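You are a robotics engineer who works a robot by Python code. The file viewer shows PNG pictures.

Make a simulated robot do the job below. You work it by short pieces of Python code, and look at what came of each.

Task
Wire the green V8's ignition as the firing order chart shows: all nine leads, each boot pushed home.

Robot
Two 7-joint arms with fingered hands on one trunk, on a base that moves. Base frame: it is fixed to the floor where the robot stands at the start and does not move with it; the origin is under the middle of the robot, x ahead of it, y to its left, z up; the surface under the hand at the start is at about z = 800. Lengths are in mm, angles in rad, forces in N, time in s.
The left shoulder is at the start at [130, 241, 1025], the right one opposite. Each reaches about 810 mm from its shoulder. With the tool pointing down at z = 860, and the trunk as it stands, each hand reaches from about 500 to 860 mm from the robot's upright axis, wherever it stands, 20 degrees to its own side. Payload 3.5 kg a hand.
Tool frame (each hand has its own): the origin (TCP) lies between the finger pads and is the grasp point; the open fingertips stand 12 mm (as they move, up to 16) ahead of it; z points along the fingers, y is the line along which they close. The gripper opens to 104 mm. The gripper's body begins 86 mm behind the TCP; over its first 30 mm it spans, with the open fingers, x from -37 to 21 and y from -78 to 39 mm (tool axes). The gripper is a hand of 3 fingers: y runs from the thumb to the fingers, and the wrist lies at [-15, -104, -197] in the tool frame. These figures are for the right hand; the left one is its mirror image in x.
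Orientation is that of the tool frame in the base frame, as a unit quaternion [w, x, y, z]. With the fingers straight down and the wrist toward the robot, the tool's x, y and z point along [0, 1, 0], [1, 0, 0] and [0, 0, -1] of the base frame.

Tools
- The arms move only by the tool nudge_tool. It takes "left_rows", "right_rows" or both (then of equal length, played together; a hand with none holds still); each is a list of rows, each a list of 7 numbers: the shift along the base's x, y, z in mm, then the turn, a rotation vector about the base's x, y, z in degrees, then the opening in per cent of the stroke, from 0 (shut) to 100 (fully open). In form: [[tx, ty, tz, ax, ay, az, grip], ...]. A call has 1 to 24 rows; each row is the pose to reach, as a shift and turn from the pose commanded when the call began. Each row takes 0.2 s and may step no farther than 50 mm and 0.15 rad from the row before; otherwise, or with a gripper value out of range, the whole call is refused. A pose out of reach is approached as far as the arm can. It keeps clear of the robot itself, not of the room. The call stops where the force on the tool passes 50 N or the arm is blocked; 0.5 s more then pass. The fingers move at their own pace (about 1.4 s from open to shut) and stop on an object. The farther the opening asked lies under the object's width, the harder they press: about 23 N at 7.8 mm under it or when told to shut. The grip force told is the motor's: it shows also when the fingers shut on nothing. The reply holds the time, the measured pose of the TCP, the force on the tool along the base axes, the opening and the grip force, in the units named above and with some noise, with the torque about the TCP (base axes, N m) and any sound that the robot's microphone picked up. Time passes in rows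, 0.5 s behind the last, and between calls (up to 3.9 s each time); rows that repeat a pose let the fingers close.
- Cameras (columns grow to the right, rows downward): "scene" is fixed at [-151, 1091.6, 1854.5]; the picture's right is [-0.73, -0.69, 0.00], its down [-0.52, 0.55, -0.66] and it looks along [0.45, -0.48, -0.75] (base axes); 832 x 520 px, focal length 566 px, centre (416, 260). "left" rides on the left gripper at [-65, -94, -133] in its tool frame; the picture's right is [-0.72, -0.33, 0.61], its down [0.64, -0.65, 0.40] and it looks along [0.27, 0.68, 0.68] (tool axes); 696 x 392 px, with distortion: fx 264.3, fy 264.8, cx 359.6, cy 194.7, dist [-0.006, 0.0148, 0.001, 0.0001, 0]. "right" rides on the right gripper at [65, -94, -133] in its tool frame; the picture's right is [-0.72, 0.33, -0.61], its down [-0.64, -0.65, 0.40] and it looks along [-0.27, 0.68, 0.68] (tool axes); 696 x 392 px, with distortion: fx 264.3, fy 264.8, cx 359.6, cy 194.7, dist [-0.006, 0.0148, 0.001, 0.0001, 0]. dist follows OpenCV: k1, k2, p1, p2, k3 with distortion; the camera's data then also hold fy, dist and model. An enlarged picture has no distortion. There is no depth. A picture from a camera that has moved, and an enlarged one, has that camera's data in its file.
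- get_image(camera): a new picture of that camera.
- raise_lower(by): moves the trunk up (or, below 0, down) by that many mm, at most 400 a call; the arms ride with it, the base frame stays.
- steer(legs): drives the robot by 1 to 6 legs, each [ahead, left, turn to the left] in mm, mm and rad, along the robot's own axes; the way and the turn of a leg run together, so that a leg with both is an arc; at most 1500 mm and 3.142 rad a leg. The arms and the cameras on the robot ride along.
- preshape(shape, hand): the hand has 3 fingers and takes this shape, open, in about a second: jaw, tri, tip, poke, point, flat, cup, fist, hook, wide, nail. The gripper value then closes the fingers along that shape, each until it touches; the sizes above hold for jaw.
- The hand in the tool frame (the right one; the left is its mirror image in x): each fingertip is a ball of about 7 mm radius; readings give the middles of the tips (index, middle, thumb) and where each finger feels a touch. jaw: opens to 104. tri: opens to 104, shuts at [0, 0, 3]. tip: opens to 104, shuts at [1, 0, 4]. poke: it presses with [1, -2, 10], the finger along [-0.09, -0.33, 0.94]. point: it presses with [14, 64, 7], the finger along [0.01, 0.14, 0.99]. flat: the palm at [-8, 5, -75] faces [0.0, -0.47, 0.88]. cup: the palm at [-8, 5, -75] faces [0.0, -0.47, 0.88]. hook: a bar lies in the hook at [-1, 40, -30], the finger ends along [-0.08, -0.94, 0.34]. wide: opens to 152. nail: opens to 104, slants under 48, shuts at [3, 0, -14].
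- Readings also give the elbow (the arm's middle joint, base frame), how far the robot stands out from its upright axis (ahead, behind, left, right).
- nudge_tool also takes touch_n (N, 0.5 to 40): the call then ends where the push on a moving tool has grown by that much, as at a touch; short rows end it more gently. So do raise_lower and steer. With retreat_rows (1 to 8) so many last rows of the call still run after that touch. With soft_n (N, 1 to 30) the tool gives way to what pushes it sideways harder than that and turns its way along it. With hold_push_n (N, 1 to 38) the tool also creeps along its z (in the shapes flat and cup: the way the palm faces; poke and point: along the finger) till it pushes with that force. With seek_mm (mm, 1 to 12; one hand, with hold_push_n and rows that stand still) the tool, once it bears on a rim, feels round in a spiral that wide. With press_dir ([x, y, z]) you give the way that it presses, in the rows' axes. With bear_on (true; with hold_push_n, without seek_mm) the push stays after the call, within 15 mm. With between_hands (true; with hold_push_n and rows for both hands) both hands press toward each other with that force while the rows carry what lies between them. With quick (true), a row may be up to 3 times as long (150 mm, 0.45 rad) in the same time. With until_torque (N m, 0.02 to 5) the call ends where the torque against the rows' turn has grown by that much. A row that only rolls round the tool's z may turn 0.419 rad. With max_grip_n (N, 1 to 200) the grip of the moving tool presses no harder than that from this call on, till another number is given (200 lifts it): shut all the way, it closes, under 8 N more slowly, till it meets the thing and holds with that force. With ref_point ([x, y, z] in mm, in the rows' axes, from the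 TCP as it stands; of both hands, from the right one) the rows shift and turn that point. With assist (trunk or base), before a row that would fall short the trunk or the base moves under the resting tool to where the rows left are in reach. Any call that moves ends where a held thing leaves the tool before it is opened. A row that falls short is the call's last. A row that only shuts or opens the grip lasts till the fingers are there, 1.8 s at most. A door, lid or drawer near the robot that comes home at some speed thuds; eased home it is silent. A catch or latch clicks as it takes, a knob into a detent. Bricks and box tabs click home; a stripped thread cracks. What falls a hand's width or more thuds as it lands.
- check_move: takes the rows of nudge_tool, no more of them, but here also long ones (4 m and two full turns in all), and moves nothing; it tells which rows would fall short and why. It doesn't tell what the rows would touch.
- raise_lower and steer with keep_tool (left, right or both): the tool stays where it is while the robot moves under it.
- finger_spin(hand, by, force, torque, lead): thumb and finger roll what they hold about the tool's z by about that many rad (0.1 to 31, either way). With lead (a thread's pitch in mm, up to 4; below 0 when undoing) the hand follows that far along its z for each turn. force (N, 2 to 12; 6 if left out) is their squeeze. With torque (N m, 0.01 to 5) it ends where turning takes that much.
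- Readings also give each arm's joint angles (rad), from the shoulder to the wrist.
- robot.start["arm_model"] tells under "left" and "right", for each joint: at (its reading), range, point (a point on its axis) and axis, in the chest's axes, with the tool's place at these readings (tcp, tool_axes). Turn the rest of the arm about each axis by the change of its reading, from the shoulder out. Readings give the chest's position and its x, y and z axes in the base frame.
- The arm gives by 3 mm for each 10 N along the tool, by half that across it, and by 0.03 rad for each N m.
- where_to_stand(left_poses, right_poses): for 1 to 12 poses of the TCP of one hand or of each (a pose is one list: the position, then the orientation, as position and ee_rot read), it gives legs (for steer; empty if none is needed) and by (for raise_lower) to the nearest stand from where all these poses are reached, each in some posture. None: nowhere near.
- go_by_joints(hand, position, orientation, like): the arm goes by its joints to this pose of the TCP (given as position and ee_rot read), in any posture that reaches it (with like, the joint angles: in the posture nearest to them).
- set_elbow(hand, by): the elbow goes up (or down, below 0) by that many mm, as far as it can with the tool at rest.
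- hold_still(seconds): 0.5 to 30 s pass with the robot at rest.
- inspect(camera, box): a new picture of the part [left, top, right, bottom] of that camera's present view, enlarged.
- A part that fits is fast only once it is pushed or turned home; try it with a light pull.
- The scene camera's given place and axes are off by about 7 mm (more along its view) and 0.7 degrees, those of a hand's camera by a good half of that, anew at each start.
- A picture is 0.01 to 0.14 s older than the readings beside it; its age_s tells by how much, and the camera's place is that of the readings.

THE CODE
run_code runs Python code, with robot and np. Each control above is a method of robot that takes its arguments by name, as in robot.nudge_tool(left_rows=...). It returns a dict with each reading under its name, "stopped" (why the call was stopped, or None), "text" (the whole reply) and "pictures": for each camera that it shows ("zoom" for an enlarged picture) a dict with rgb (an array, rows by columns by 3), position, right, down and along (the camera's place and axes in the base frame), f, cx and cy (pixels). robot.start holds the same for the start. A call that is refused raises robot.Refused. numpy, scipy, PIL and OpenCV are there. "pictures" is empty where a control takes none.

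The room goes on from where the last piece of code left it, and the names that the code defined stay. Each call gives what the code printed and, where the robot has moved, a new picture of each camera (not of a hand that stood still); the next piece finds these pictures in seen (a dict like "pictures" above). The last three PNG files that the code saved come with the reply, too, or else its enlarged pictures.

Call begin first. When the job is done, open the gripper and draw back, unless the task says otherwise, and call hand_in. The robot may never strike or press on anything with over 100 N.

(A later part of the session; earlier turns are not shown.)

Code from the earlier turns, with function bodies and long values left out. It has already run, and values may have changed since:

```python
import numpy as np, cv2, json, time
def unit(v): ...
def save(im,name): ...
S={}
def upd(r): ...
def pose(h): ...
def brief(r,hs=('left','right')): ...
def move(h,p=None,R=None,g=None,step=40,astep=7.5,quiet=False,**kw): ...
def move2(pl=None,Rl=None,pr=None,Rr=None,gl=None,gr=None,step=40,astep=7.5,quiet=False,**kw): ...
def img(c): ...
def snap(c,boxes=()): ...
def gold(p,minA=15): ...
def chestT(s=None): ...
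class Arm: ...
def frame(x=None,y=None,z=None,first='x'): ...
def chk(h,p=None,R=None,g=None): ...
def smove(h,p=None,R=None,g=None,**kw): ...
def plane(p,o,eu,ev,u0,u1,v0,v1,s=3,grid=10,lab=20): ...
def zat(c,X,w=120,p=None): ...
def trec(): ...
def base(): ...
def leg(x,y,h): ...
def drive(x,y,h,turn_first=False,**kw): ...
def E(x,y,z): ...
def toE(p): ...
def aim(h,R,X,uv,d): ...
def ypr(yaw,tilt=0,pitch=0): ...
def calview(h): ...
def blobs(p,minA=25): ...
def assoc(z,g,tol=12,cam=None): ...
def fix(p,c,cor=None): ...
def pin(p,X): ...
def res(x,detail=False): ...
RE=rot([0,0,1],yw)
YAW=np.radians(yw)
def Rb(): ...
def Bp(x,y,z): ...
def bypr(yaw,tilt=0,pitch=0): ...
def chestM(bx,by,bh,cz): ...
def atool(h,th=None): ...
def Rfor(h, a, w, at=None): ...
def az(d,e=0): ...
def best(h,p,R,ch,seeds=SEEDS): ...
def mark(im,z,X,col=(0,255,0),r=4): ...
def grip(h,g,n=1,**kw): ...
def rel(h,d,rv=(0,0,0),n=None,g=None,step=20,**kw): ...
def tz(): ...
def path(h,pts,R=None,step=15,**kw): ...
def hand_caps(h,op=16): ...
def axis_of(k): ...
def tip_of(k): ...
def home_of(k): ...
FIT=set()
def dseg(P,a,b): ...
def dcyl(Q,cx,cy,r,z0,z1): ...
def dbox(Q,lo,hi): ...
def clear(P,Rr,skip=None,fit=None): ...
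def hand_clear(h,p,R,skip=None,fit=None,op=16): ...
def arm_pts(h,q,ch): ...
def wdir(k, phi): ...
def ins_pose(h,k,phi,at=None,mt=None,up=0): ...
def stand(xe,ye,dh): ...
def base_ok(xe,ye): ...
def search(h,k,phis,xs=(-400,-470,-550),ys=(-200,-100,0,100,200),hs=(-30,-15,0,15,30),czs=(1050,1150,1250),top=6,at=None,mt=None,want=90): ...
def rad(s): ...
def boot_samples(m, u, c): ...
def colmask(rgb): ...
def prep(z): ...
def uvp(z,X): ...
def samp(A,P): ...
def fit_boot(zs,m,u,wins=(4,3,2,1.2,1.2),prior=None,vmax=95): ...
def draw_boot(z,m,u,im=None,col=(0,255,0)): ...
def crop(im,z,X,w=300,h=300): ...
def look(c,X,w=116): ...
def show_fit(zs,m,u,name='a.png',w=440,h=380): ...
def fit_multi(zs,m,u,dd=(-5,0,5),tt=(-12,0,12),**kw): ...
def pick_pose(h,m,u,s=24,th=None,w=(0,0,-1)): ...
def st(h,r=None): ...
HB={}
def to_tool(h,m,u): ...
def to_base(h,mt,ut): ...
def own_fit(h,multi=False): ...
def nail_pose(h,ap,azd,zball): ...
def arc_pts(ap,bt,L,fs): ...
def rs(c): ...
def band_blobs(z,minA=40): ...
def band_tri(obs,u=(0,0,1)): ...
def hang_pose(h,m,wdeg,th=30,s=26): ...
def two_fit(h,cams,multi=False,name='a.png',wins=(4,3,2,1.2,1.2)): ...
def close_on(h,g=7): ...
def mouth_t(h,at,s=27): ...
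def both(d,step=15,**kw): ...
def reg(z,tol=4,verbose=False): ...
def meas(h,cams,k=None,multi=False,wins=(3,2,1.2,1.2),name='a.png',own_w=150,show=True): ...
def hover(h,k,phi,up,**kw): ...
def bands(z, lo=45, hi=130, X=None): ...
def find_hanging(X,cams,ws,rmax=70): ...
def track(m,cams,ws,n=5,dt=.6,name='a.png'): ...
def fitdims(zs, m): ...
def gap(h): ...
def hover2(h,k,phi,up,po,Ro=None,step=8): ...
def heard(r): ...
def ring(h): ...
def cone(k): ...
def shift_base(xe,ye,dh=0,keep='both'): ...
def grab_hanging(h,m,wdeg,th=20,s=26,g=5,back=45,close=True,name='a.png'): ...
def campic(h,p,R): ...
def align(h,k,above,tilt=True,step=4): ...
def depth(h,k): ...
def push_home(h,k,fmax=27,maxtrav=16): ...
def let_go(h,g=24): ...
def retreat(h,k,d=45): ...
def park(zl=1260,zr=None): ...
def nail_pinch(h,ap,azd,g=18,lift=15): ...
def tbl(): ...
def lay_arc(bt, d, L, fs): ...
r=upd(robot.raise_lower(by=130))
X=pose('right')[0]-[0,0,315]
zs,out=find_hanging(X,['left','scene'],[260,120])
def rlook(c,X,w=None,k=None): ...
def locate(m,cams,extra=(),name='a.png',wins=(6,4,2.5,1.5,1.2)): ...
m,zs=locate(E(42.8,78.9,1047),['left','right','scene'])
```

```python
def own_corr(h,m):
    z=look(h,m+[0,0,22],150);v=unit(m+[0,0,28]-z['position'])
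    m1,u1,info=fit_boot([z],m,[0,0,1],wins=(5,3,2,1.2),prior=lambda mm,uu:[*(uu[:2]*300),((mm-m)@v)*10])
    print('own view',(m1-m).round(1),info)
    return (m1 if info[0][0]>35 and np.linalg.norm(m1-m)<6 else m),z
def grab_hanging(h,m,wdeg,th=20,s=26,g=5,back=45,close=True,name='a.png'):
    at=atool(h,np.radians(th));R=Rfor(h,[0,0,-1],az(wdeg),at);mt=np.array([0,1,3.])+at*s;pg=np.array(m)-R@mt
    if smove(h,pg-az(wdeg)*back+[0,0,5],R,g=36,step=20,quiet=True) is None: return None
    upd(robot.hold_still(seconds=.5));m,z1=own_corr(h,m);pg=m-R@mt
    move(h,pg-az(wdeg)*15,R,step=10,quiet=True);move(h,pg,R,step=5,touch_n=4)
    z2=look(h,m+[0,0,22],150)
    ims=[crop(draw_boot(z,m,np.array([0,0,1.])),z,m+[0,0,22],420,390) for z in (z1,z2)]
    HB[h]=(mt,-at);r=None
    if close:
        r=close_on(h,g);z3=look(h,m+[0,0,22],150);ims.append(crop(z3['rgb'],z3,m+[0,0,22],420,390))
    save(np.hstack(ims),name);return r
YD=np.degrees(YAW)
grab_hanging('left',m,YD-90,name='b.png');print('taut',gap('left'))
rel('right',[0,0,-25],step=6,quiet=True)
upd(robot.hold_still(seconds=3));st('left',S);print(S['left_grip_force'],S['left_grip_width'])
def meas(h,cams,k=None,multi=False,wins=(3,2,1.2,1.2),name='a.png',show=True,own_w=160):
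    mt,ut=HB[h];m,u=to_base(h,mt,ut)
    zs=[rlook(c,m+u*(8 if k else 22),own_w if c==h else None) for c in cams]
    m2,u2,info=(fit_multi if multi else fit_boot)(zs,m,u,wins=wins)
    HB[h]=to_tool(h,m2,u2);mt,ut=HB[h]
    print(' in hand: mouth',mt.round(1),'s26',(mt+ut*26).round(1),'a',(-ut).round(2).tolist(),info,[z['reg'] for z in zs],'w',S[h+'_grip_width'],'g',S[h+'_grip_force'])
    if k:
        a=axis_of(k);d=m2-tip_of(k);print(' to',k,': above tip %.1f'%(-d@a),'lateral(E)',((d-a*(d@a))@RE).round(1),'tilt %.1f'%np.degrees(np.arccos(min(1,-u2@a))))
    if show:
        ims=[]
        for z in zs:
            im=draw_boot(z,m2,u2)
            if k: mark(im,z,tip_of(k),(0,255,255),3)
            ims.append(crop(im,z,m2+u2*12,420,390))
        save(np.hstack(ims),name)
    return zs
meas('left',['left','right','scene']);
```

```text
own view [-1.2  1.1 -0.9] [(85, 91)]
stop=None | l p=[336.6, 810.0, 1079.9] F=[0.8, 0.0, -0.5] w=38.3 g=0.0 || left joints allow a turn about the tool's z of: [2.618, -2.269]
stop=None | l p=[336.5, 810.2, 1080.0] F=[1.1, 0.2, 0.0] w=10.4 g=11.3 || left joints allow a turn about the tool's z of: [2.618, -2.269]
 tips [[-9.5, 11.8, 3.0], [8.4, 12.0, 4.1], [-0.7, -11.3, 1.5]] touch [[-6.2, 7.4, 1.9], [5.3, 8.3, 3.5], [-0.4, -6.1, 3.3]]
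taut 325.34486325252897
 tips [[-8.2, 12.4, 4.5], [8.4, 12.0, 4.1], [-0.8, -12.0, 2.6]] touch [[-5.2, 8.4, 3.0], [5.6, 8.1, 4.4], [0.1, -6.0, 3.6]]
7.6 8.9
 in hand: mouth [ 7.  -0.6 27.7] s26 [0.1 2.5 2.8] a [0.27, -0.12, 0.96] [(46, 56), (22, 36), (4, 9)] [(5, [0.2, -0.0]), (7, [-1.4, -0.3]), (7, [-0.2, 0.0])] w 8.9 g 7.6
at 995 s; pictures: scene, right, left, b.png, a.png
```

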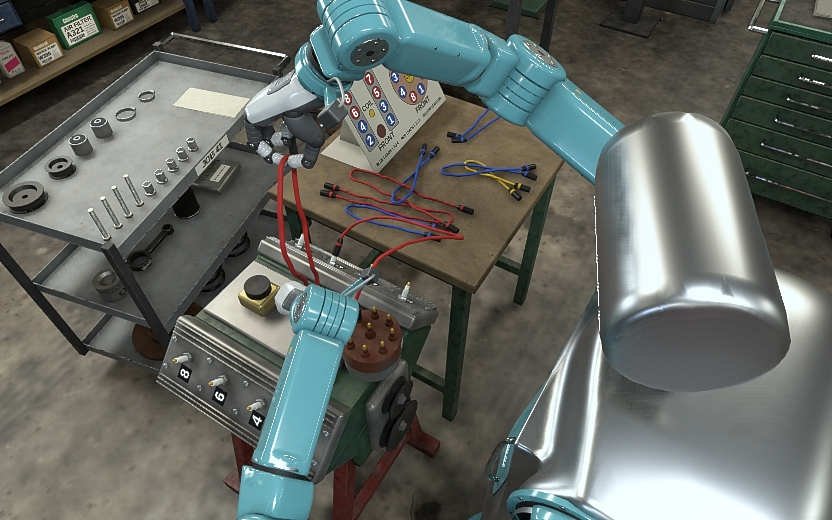

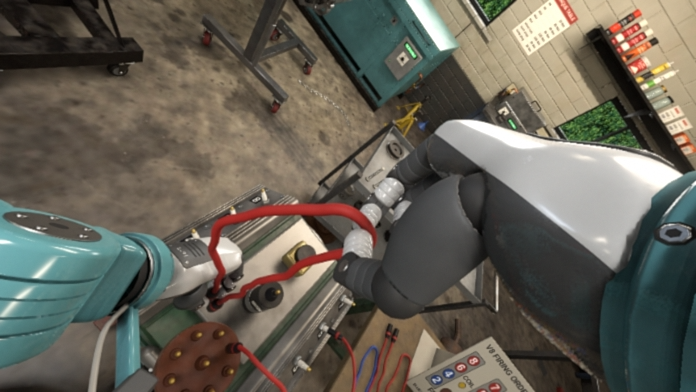

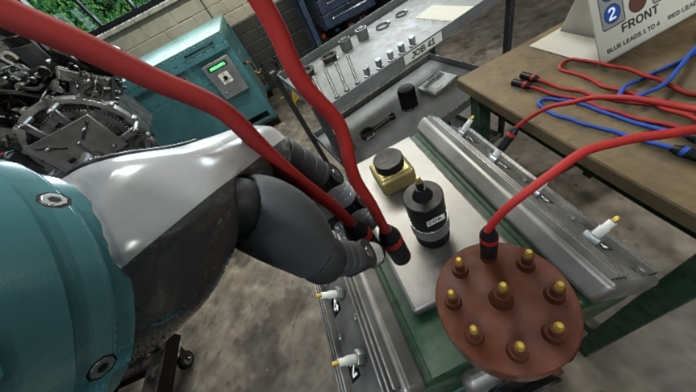

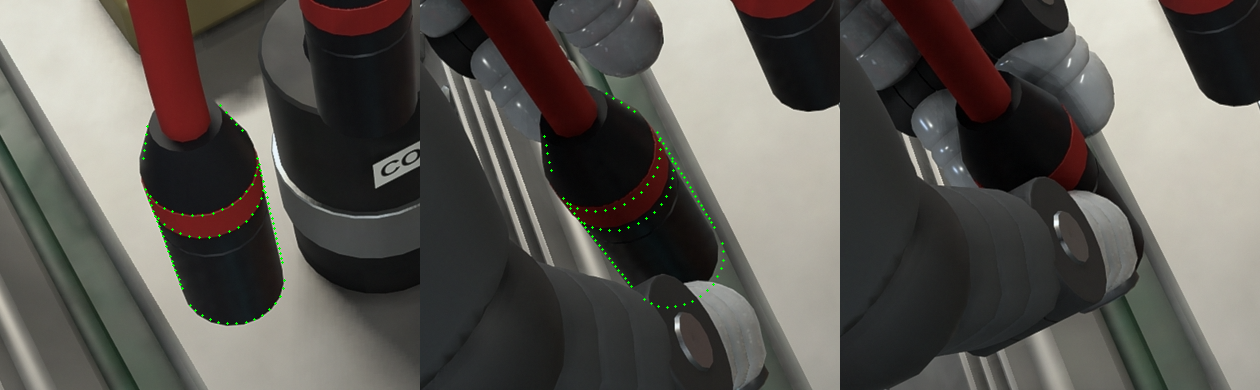

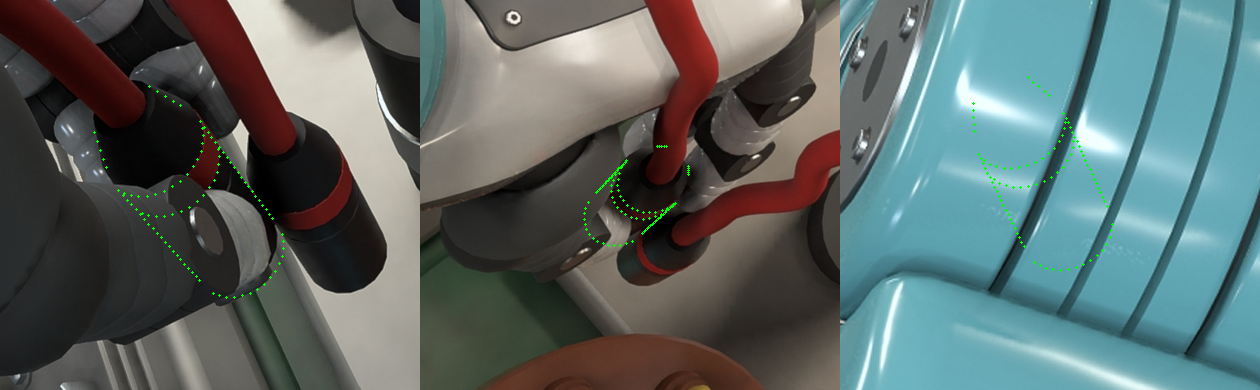

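```python
path('right',[E(135,60,1365)],ypr(40),step=5)
r=hover2('left','c6',-90,15,E(122,60,1278),ypr(50),step=5)
upd(robot.hold_still(seconds=1))
meas('left',['left','right','scene'],'c6');
```

```text
stop=None | r p=[435.0, 807.1, 1365.1] F=[0.6, -0.3, 0.1] w=0.0 g=7.9 || right joints allow a turn about the tool's z of: [1.222, -0.175]
stop=None | l p=[349.7, 744.9, 1017.1] F=[-0.9, -1.0, -1.2] w=7.5 g=4.3 | r p=[423.2, 804.8, 1277.0] F=[-0.1, -0.4, 1.4] w=0.0 g=7.9 || left joints allow a turn about the tool's z of: [1.745, -1.92] / right joints allow a turn about the tool's z of: [1.745, -0.524]
gap 279
 in hand: mouth [ 6.7 -0.8 26.9] s26 [-0.3  3.1  2.2] a [0.27, -0.15, 0.95] [(40, 52), (29, 34), (5, 9)] [(2, [0.3, -0.4]), (4, [-1.8, 1.8]), (6, [-0.1, 0.0])] w 7.5 g 5.2
 to c6 : above tip 15.3 lateral(E) [-0.6 -0.7  0. ] tilt 2.1
at 1005 s; pictures: scene, right, left, a.png
```

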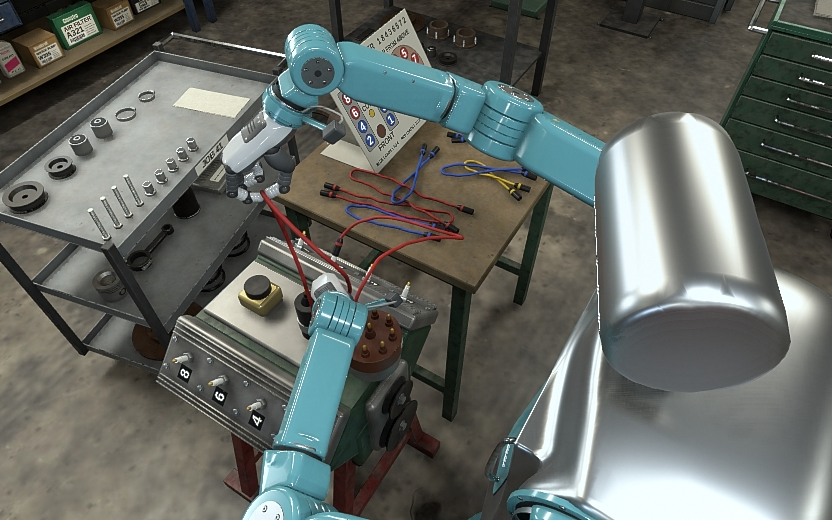

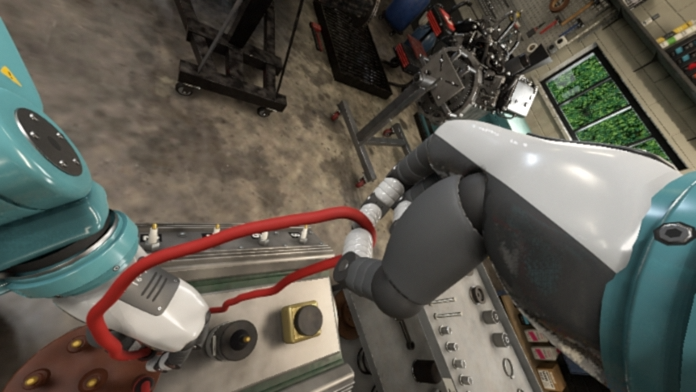

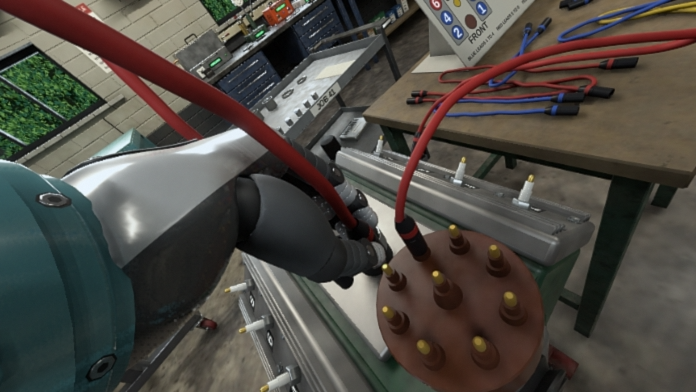

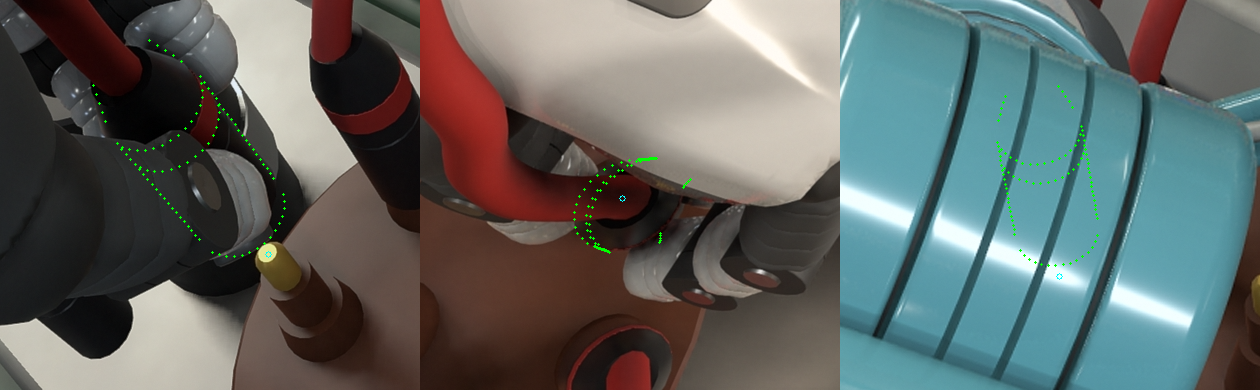

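```python
import inspect as _i
names=['meas','align','push_home','let_go','retreat','rel','hover','hover2','ins_pose','grab_hanging','locate','find_hanging','depth','gap','ring','cone','search','hand_clear','shift_base','stand','nail_pinch','nail_pose','lay_arc','smove','move','move2','track','own_corr','fit_multi','show_fit','both','path','grip','close_on','ypr','bypr','look','rlook','reg','tbl','ortho']
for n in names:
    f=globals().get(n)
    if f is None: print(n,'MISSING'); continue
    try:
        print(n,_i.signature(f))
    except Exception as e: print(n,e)
print(FIT)
print(pose('left'),pose('right'),base())
print(HB)
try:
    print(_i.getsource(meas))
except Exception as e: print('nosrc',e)
```

```text
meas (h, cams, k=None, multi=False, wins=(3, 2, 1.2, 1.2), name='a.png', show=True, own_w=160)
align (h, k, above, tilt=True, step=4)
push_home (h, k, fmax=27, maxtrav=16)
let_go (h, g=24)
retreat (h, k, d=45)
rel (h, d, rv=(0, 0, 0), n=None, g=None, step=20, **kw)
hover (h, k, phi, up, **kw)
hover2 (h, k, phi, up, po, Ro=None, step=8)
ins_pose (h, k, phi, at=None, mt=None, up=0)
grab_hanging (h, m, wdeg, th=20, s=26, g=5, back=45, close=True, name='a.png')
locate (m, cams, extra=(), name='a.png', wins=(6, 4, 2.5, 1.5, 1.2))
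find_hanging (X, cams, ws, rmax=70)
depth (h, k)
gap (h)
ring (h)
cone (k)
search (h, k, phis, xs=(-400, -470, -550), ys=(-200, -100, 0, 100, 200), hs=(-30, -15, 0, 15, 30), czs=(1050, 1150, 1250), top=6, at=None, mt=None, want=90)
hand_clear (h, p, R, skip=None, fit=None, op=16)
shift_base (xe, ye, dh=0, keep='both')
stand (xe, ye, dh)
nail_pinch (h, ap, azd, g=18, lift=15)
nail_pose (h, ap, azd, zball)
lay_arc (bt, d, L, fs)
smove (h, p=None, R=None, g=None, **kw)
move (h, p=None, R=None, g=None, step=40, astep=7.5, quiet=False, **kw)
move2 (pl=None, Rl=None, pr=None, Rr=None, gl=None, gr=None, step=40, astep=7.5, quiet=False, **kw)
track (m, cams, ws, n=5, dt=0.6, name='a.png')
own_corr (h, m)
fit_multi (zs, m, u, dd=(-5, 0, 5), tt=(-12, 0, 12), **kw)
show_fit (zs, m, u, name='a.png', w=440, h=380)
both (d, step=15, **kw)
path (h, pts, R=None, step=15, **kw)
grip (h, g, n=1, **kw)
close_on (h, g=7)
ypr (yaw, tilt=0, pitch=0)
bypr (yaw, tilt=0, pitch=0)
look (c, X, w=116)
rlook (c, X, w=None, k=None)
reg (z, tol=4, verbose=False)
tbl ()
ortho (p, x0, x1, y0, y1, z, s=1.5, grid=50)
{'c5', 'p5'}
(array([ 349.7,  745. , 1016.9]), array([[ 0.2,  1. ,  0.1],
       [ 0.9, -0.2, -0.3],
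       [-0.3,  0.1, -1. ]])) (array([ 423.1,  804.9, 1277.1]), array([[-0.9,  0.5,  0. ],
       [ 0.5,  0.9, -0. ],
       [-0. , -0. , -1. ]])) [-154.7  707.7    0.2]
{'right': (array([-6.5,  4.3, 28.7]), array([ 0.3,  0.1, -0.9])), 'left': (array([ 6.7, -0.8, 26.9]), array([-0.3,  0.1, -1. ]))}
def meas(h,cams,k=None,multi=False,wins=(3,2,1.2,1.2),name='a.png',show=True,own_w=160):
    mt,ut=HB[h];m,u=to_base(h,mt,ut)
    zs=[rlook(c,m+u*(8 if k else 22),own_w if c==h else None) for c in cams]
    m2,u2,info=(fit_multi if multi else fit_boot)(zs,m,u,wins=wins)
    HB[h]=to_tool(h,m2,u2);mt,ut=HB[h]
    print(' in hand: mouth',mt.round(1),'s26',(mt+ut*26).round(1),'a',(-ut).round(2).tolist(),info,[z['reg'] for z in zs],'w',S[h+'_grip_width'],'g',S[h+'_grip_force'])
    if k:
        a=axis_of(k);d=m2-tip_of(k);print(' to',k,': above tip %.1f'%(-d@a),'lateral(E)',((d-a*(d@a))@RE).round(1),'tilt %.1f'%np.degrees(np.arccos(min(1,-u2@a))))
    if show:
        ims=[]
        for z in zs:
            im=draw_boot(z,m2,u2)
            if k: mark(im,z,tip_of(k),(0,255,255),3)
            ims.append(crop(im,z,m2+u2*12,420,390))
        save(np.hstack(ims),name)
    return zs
at 1005 s; pictures: none, as the robot has not moved
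```

```python
r=align('left','c6',4,tilt=False)
zs=meas('left',['left','right'],'c6')
print(gap('left'))
```

```text
 in hand: mouth [ 6.2 -0.6 24.9] s26 [-0.6  1.7 -0.1] a [0.26, -0.09, 0.96] [(35, 53), (21, 33)] [(6, [-0.1, 0.7]), (4, [-1.7, 1.8])] w 7.5 g 5.0
 to c6 : above tip 6.8 lateral(E) [-1.1  0.8  0. ] tilt 1.6
287.24927155712805
at 1008 s; pictures: scene, left, a.png
```

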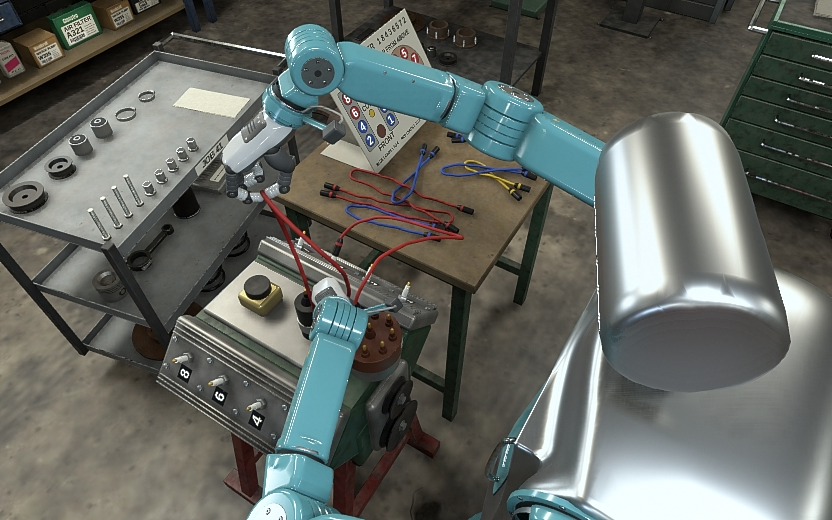

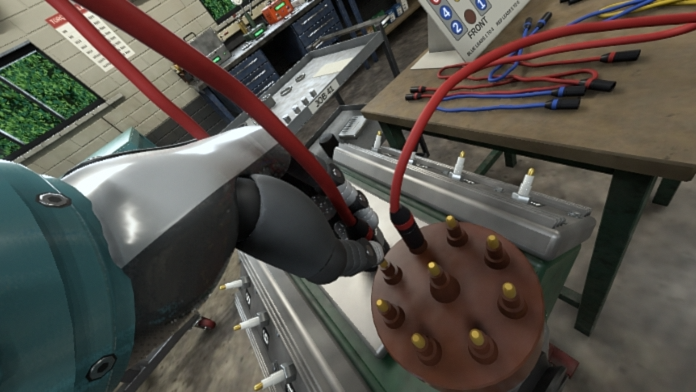

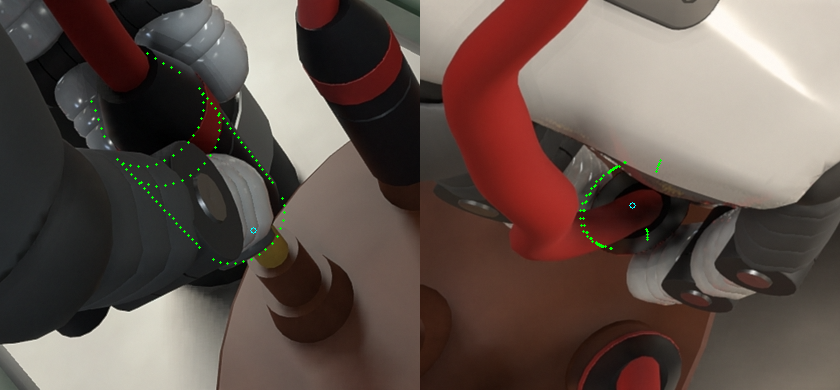

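```python
align('left','c6',3,tilt=False)
r=rel('left',axis_of('c6')*18,step=2,touch_n=3)
print('depth',depth('left','c6'),'gap',gap('left'))
z=look('left',tip_of('c6'),150);save(z['rgb'],'a.png')
```

```text
stop=stopped in row 9 (left hand): the force on the tool changed by as much as was asked; the commanded pose now lies on the row's line, as far along as the tool got | l p=[351.3, 746.2, 990.0] F=[0.1, 0.3, 0.2] w=8.5 g=11.2 || left joints allow a turn about the tool's z of: [0.524, -1.745] / stopped in row 9 (left hand): the force on the tool changed by as much as was asked; the commanded pose now lies on the row's line, as far along as the tool got
depth 9.561115811351783 gap 302.1382296556949
at 1012 s; pictures: scene, left, a.png
```

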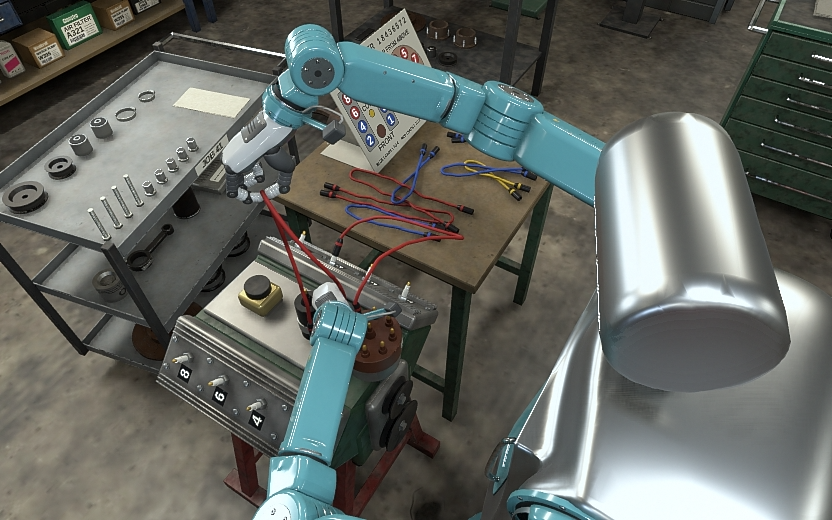

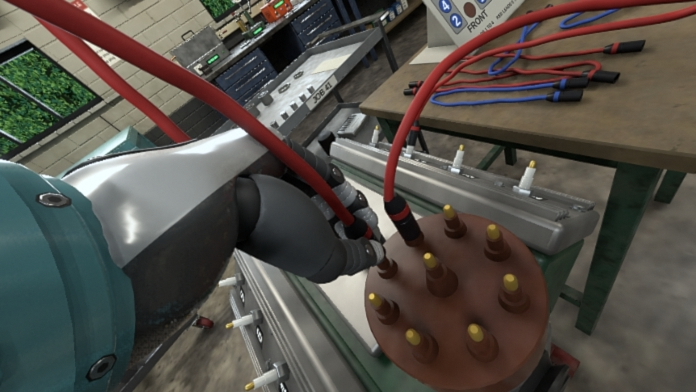

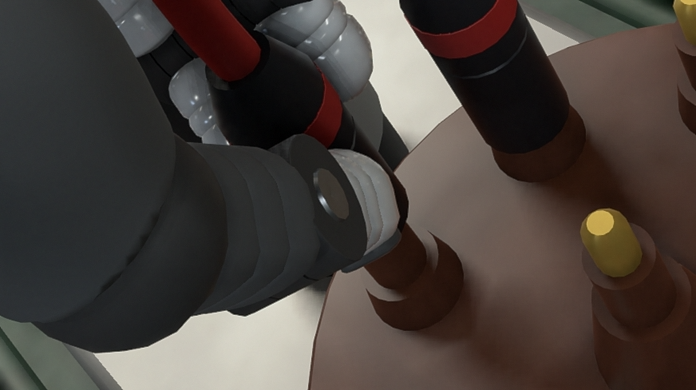

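```python
ok=push_home('left','c6')
z=look('left',tip_of('c6'),150);save(z['rgb'],'a.png')
print(depth('left','c6'),gap('left'))
```

```text
depth~8.4 F=3.7 side=1.1 w=8.5 g=22 
  depth~10.0 F=7.3 side=1.0 w=7.5 g=22 
  depth~14.2 F=5.2 side=2.2 w=7.4 g=22 
  depth~17.3 F=7.8 side=1.2 w=7.2 g=22 
  depth~17.2 F=10.2 side=2.1 w=7.3 g=22 
  depth~19.2 F=14.4 side=1.3 w=7.4 g=22 
  depth~19.6 F=15.9 side=2.8 w=7.8 g=22 
  depth~22.8 F=12.9 side=1.3 w=8.0 g=22 ['heard: snap']
  depth~23.2 F=17.7 side=2.2 w=8.6 g=22 
  snapped True F after easing [0.4, 0.7, 8.7]
22.837408440121635 315.7639206982009
at 1020 s; pictures: scene, left, a.png
```

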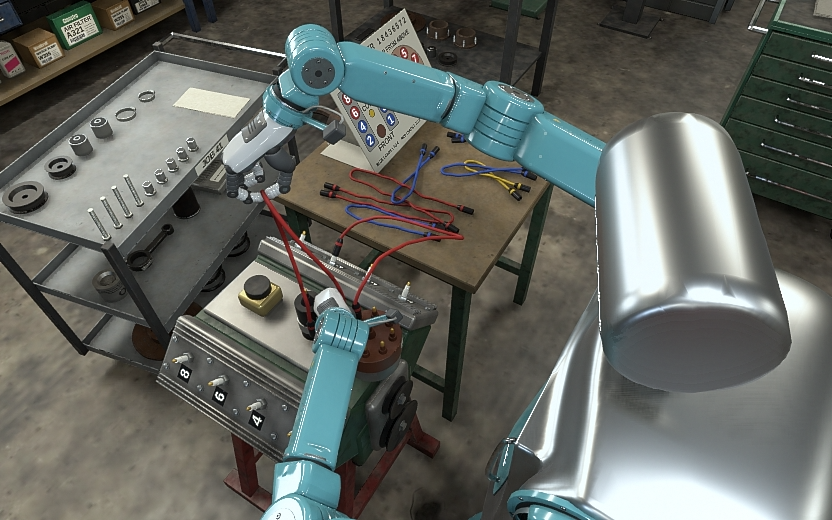

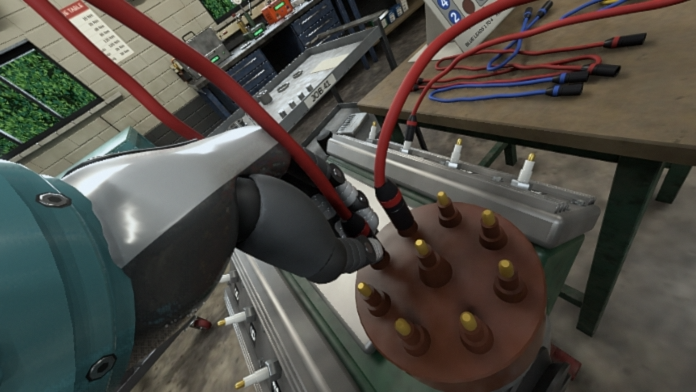

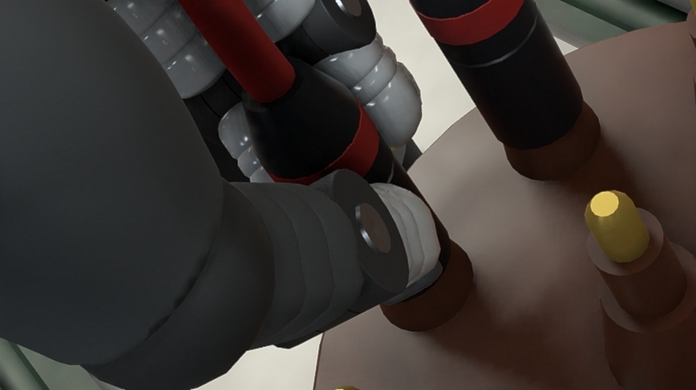

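```python
let_go('left');FIT.add('c6')
rel('right',[0,0,-15],quiet=True)
retreat('left','c6')
print(toE(pose('left')[0]),S['left_contact_force'])
z=look('left',tip_of('c6'),150);z2=look('scene',tip_of('c6'),110);save(np.hstack([z['rgb'][:390],cv2.resize(z2['rgb'],(624,390))]),'a.png')
```

```text
[  38.2   49.  1017.2] [-0.9, 0.0, 0.3]
at 1026 s; pictures: scene, right, left, a.png
```

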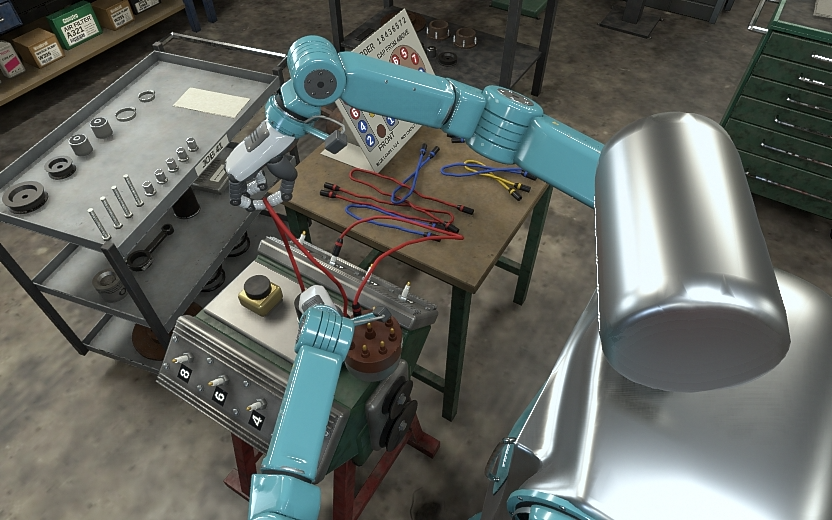

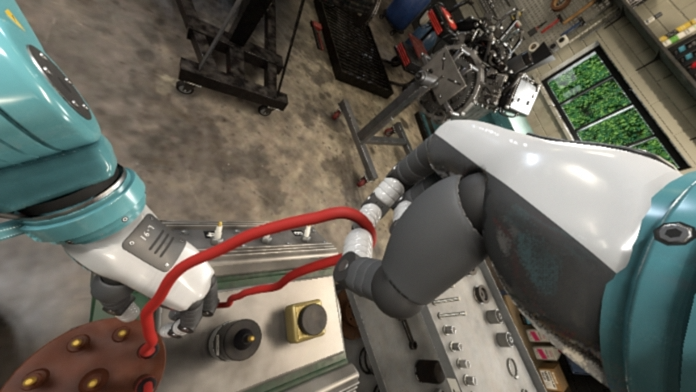

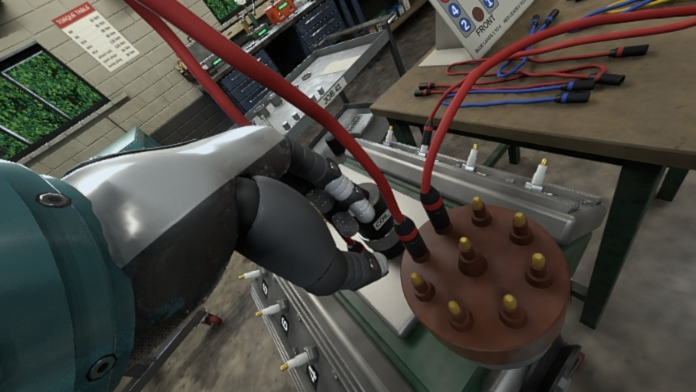

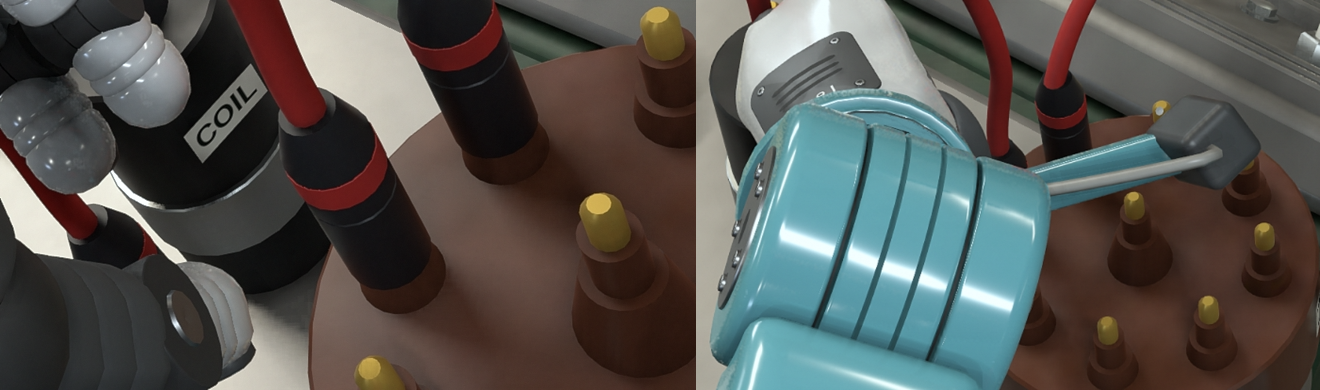

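```python
path('left',[E(20,110,1050),E(-10,220,1060)],step=20,quiet=True)
print(toE(pose('right')[0]),np.linalg.norm(ring('right')-cone('c6')))
smove('right',E(70,115,1252),step=8,quiet=True)
print(toE(pose('right')[0]),np.linalg.norm(ring('right')-cone('c6')))
shift_base(-420,170)
upd(robot.hold_still(seconds=15))
print(S['left_joints'] if 'left_joints' in S else [k for k in S])
```

```text
[ 122.7   58.9 1261.8] 297.7294038933056
[  70.6  116.4 1253.1] 293.38756938842664
stop=None | l p=[260.3, 933.0, 1060.9] F=[-0.7, 0.7, 0.1] w=24.6 g=0.1 | r p=[360.5, 849.7, 1252.1] F=[-0.6, 0.2, 0.4] w=0.0 g=7.5
base E [-422.1  169.3] -0.3
['stopped', 'time_s', 'left_position', 'left_ee_rot', 'left_contact_force', 'left_wrist_torque', 'left_grip_width', 'left_grip_force', 'left_shape', 'left_fingertips', 'left_joint angles', 'left_elbow', 'right_position', 'right_ee_rot', 'right_contact_force', 'right_wrist_torque', 'right_grip_width', 'right_grip_force', 'right_shape', 'right_fingertips', 'right_joint angles', 'right_elbow', 'trunk travel left (down, up)', 'robot x, y, heading', 'stands out', 'chest position', 'chest axes', "left joints allow a turn about the tool's z of", 'left_mean force', 'right_mean force', 'left hand out of reach, approached as far as the arm can', "right joints allow a turn about the tool's z of", 'right_touch', 'stopped in row 5 (right hand)', 'stopped in row 4 (right hand)', 'stopped in row 6 (right hand)', 'right hand out of reach, approached as far as the arm can', 'heard', 'stopped in row 10 (right hand)', 'stopped in row 8 (right hand)', 'left_touch', 'stopped in row 9 (left hand)']
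at 1049 s; pictures: scene, right, left
```

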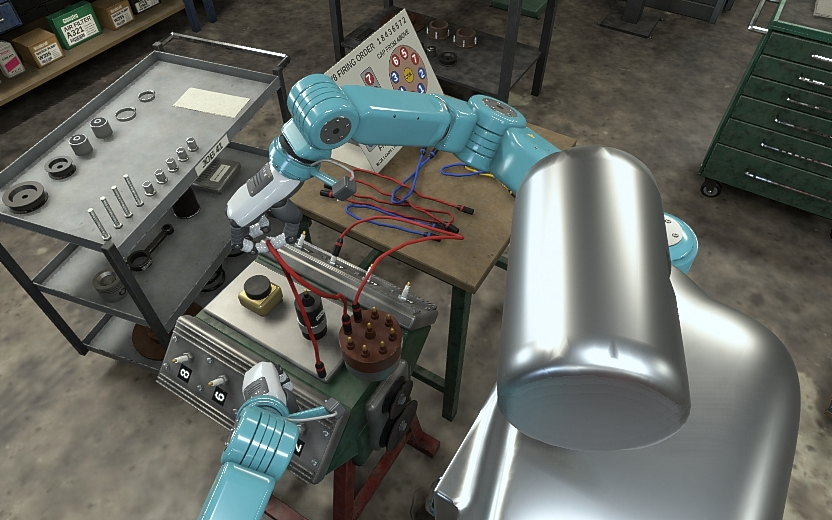

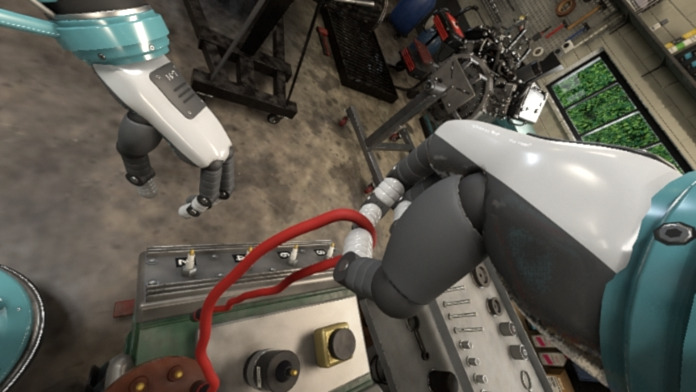

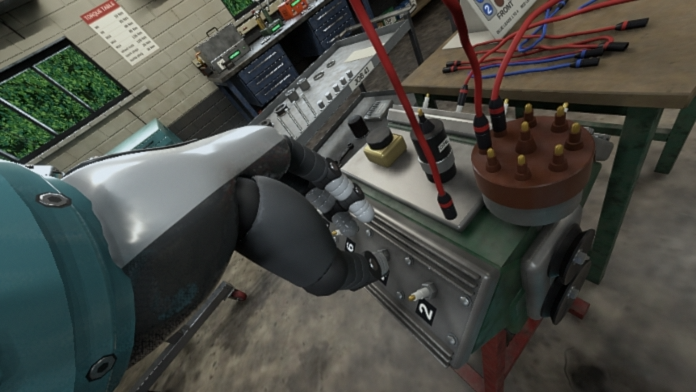

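```python
X=E(60,105,930)
zs,out=find_hanging(X,['scene','left'],[110,170])
print([(toE(m).round(1),round(e,2)) for m,e in out])
m=out[0][0]
m,zs=locate(m,['scene','left'])
m=track(m,['scene','left'],[90,130],n=3)
```

```text
[(array([ 43.6,  99.4, 905.6]), 0.61)]
boot [ 44.2  99.7 904.7] [0.01, 0.01, 1.0] [(73, 90), (76, 89)] [(6, [-0.2, -0.0]), (3, [1.5, -0.8])]
   [ 43.3  99.1 905.5] [0.03, 0.02, 1.0] [(73, 90), (55, 88)]
   [ 43.3  98.9 905.6] [0.02, 0.02, 1.0] [(72, 91), (58, 86)]
   [ 43.3  98.7 905.2] [0.03, 0.02, 1.0] [(71, 90), (60, 88)]
centre [ 43.3  98.9 905.4] span [0.1 0.4 0.4]
at 1050 s; pictures: scene, a.png
```

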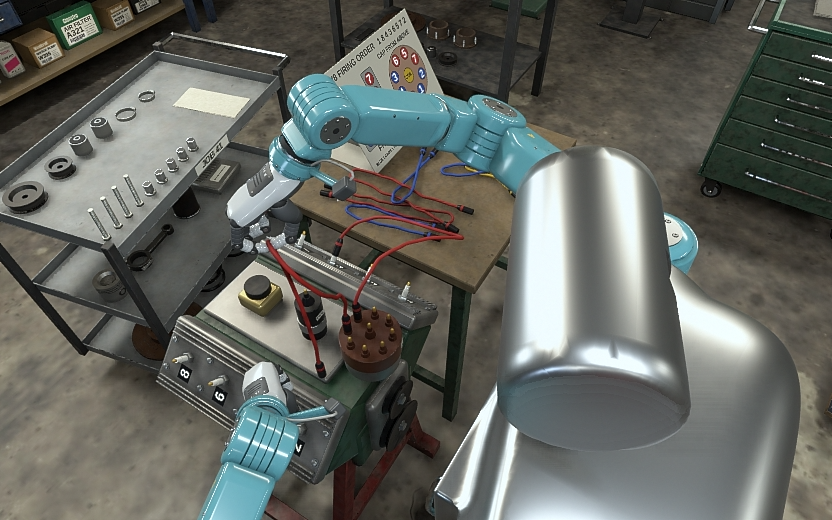

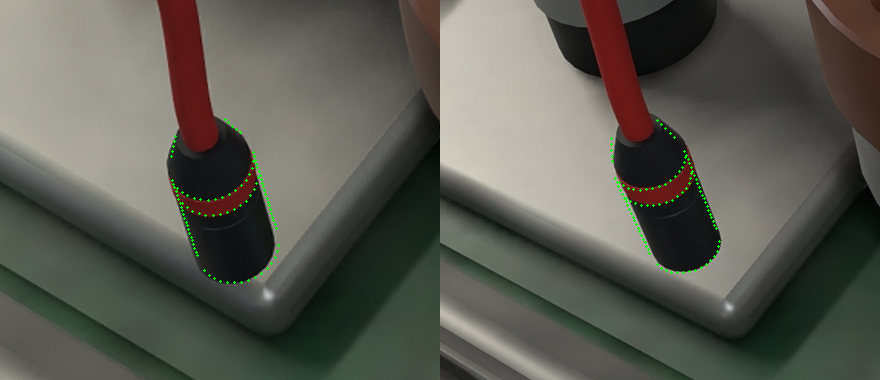

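```python
def gpose(h,m,wdeg,th=20,s=26):
    at=atool(h,np.radians(th));R=Rfor(h,[0,0,-1],az(wdeg),at);mt=np.array([0,1,3.])+at*s;return np.array(m)-R@mt,R
pg,Rg=gpose('left',m,YD-90)
print(hand_clear('left',pg,Rg,op=36),chk('left',pg,Rg)[0],np.round(S['left_joint angles'],2))
r=grab_hanging('left',m,YD-90)
if r: 
    rel('right',[0,0,-25],step=8,quiet=True);print('gap',gap('left'),np.linalg.norm(ring('right')-cone('c6')))
```

```text
(29.5, 'cap') True [ 0.9  0.7 -1.1  2.2  0.6 -1.1  1.1]
own view [0.3 0.1 0.2] [(79, 91)]
stop=None | l p=[336.8, 827.8, 935.8] F=[-0.2, -0.3, -0.5] w=37.2 g=0.2 || left joints allow a turn about the tool's z of: [1.047, -1.222]
stop=None | l p=[336.5, 827.7, 935.5] F=[-0.2, 0.6, 0.0] w=12.8 g=22.6 || left joints allow a turn about the tool's z of: [1.047, -1.222]
 tips [[-8.6, 13.5, 2.7], [8.6, 12.0, 2.5], [-1.6, -9.7, 0.3]] touch [[-6.2, 10.0, 2.1], [5.0, 9.4, 5.6], [-0.7, -5.5, 1.6]]
gap 298.23230543386063 269.2316123276188
at 1060 s; pictures: scene, right, left, a.png
```

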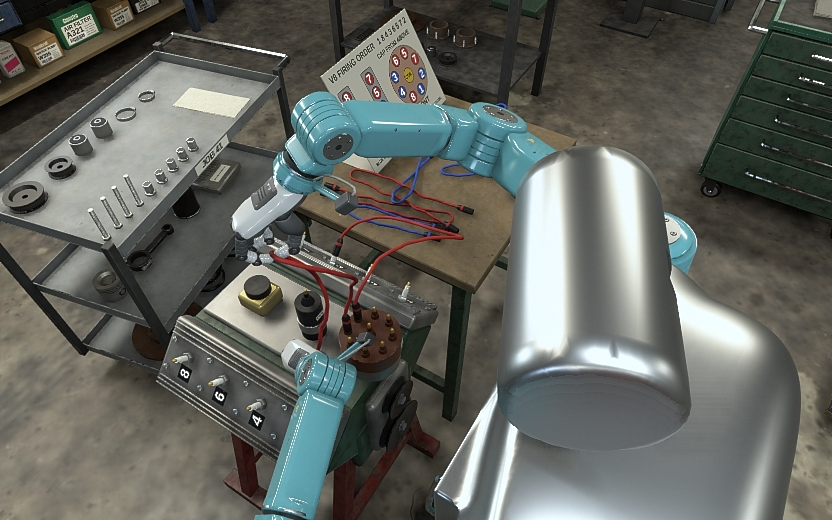

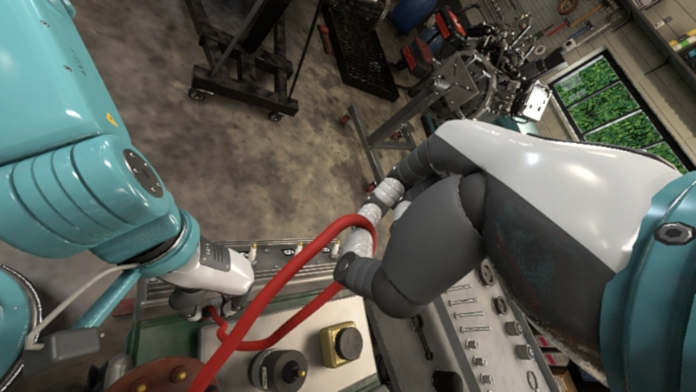

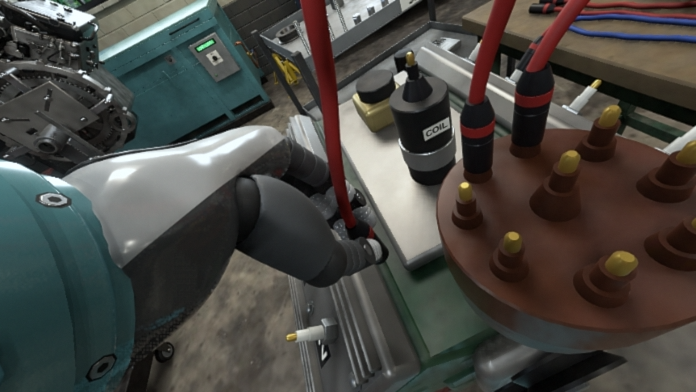

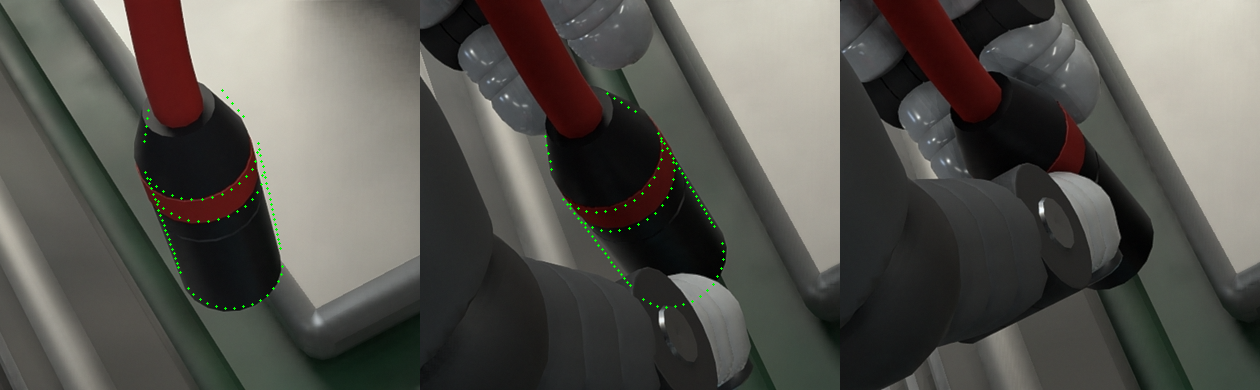

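```python
move2(E(90,170,950),None,E(130,130,1200),None,step=10)
print('gap',gap('left'),np.linalg.norm(ring('right')-cone('c6')))
print(S['chest position'])
r=upd(robot.raise_lower(by=float(1200-S['chest position'][2]),keep_tool='both'));brief(r);print(S['chest position'])
mt,ut=HB['left']
for phi in (-60,-40,-20,0,20,40,60):
    p,R=ins_pose('left','p6',phi,-ut,mt,38);ph,_=ins_pose('left','p6',phi,-ut,mt,0)
    print(phi,toE(p).round(),toE(p+R@[15,-104,-197]).round(),hand_clear('left',ph,R,'p6'),chk('left',p,R)[0])
print(np.round(S['left_joint angles'],2),np.round(S['right_joint angles'],2))
```

```text
stop=None | l p=[368.8, 905.4, 949.6] F=[-1.1, -0.2, -1.5] w=13.6 g=22.8 | r p=[415.4, 875.9, 1200.2] F=[-0.3, 1.0, 0.8] w=0.0 g=8.4 || left joints allow a turn about the tool's z of: [0.698, -1.745] / right joints allow a turn about the tool's z of: [2.269, -1.047]
gap 260.01804610680813 264.82341002691663
[-113.8, 796.6, 1328.8]
stop=None | l p=[368.6, 905.8, 949.2] F=[-0.4, -0.4, -0.4] w=13.6 g=22.7 | r p=[415.2, 875.8, 1200.4] F=[-0.6, -0.1, -0.5] w=0.0 g=8.0
[-85.8, 803.1, 1202.2]
-60 [243. 245. 882.] [112. 385. 997.] (37.4, 'cover1') True
-40 [243. 244. 883.] [ 114.  352. 1029.] (37.4, 'cover1') True
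-20 [243. 244. 883.] [ 131.  322. 1060.] (37.4, 'cover1') True
0 [243. 244. 883.] [ 162.  298. 1084.] (37.4, 'cover1') True
20 [244. 244. 884.] [ 203.  282. 1100.] (37.4, 'cover1') True
40 [244. 244. 884.] [ 249.  277. 1104.] (37.4, 'cover1') False
60 [245. 244. 884.] [ 294.  284. 1098.] (37.4, 'cover1') False
[ 1.1  0.4 -1.1  1.9  0.5 -1.5  1.3] [ 1.8  0.3 -1.   1.4  1.4 -1.5  0.1]
at 1064 s; pictures: scene, right, left
```

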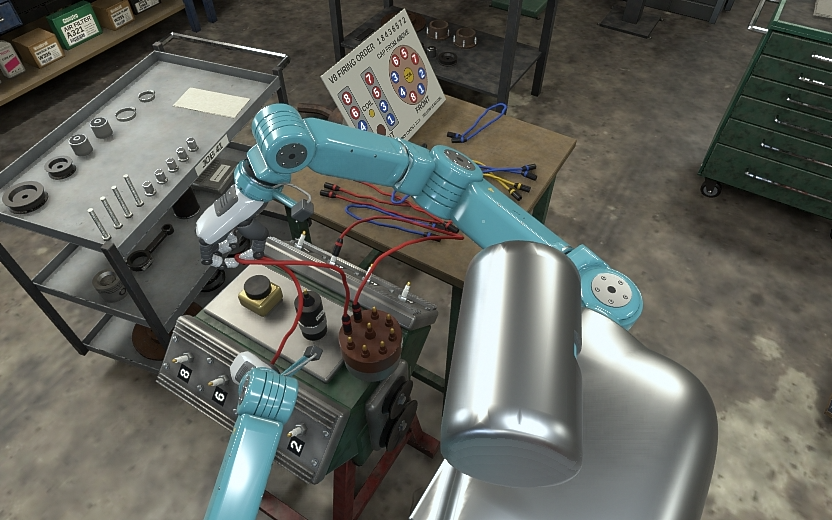

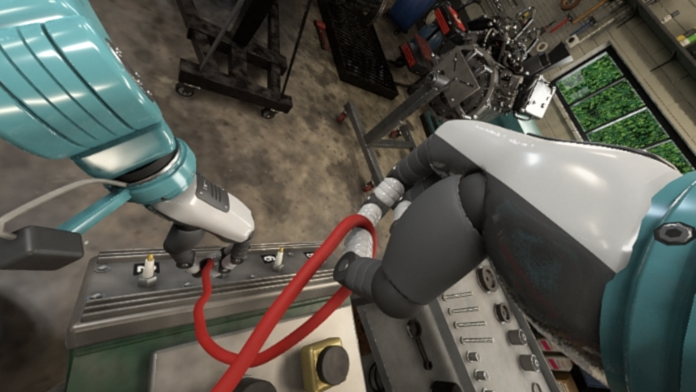

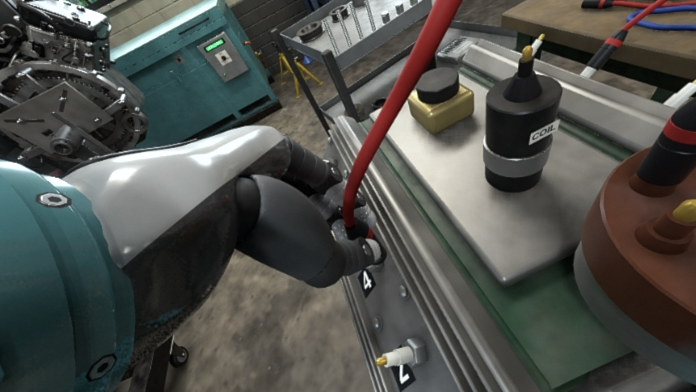

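```python
r=hover2('left','p6',-30,20,E(190,135,1115),ypr(45))
if r:
    zs=meas('left',['left','right','scene'],'p6',wins=(4,3,2,1.2))
```

```text
stop=None | l p=[501.8, 1014.4, 884.1] F=[-0.5, 1.4, -0.6] w=8.1 g=7.0 | r p=[473.9, 893.4, 1115.2] F=[-0.2, 0.5, -0.4] w=0.0 g=7.7 || left joints allow a turn about the tool's z of: [2.094, -0.873] / right joints allow a turn about the tool's z of: [1.745, -0.698]
gap 276
 in hand: mouth [ 5.  -0.8 30.2] s26 [-0.7 -0.1  4.8] a [0.22, -0.03, 0.98] [(41, 55), (52, 54), (32, 43)] [(1, [-0.0, -0.6]), (2, [-1.1, -0.1]), (3, [-0.2, 0.0])] w 8.1 g 7.0
 to p6 : above tip 19.8 lateral(E) [ 3.9 -1.7  1.7] tilt 7.3
at 1070 s; pictures: scene, right, left, a.png
```

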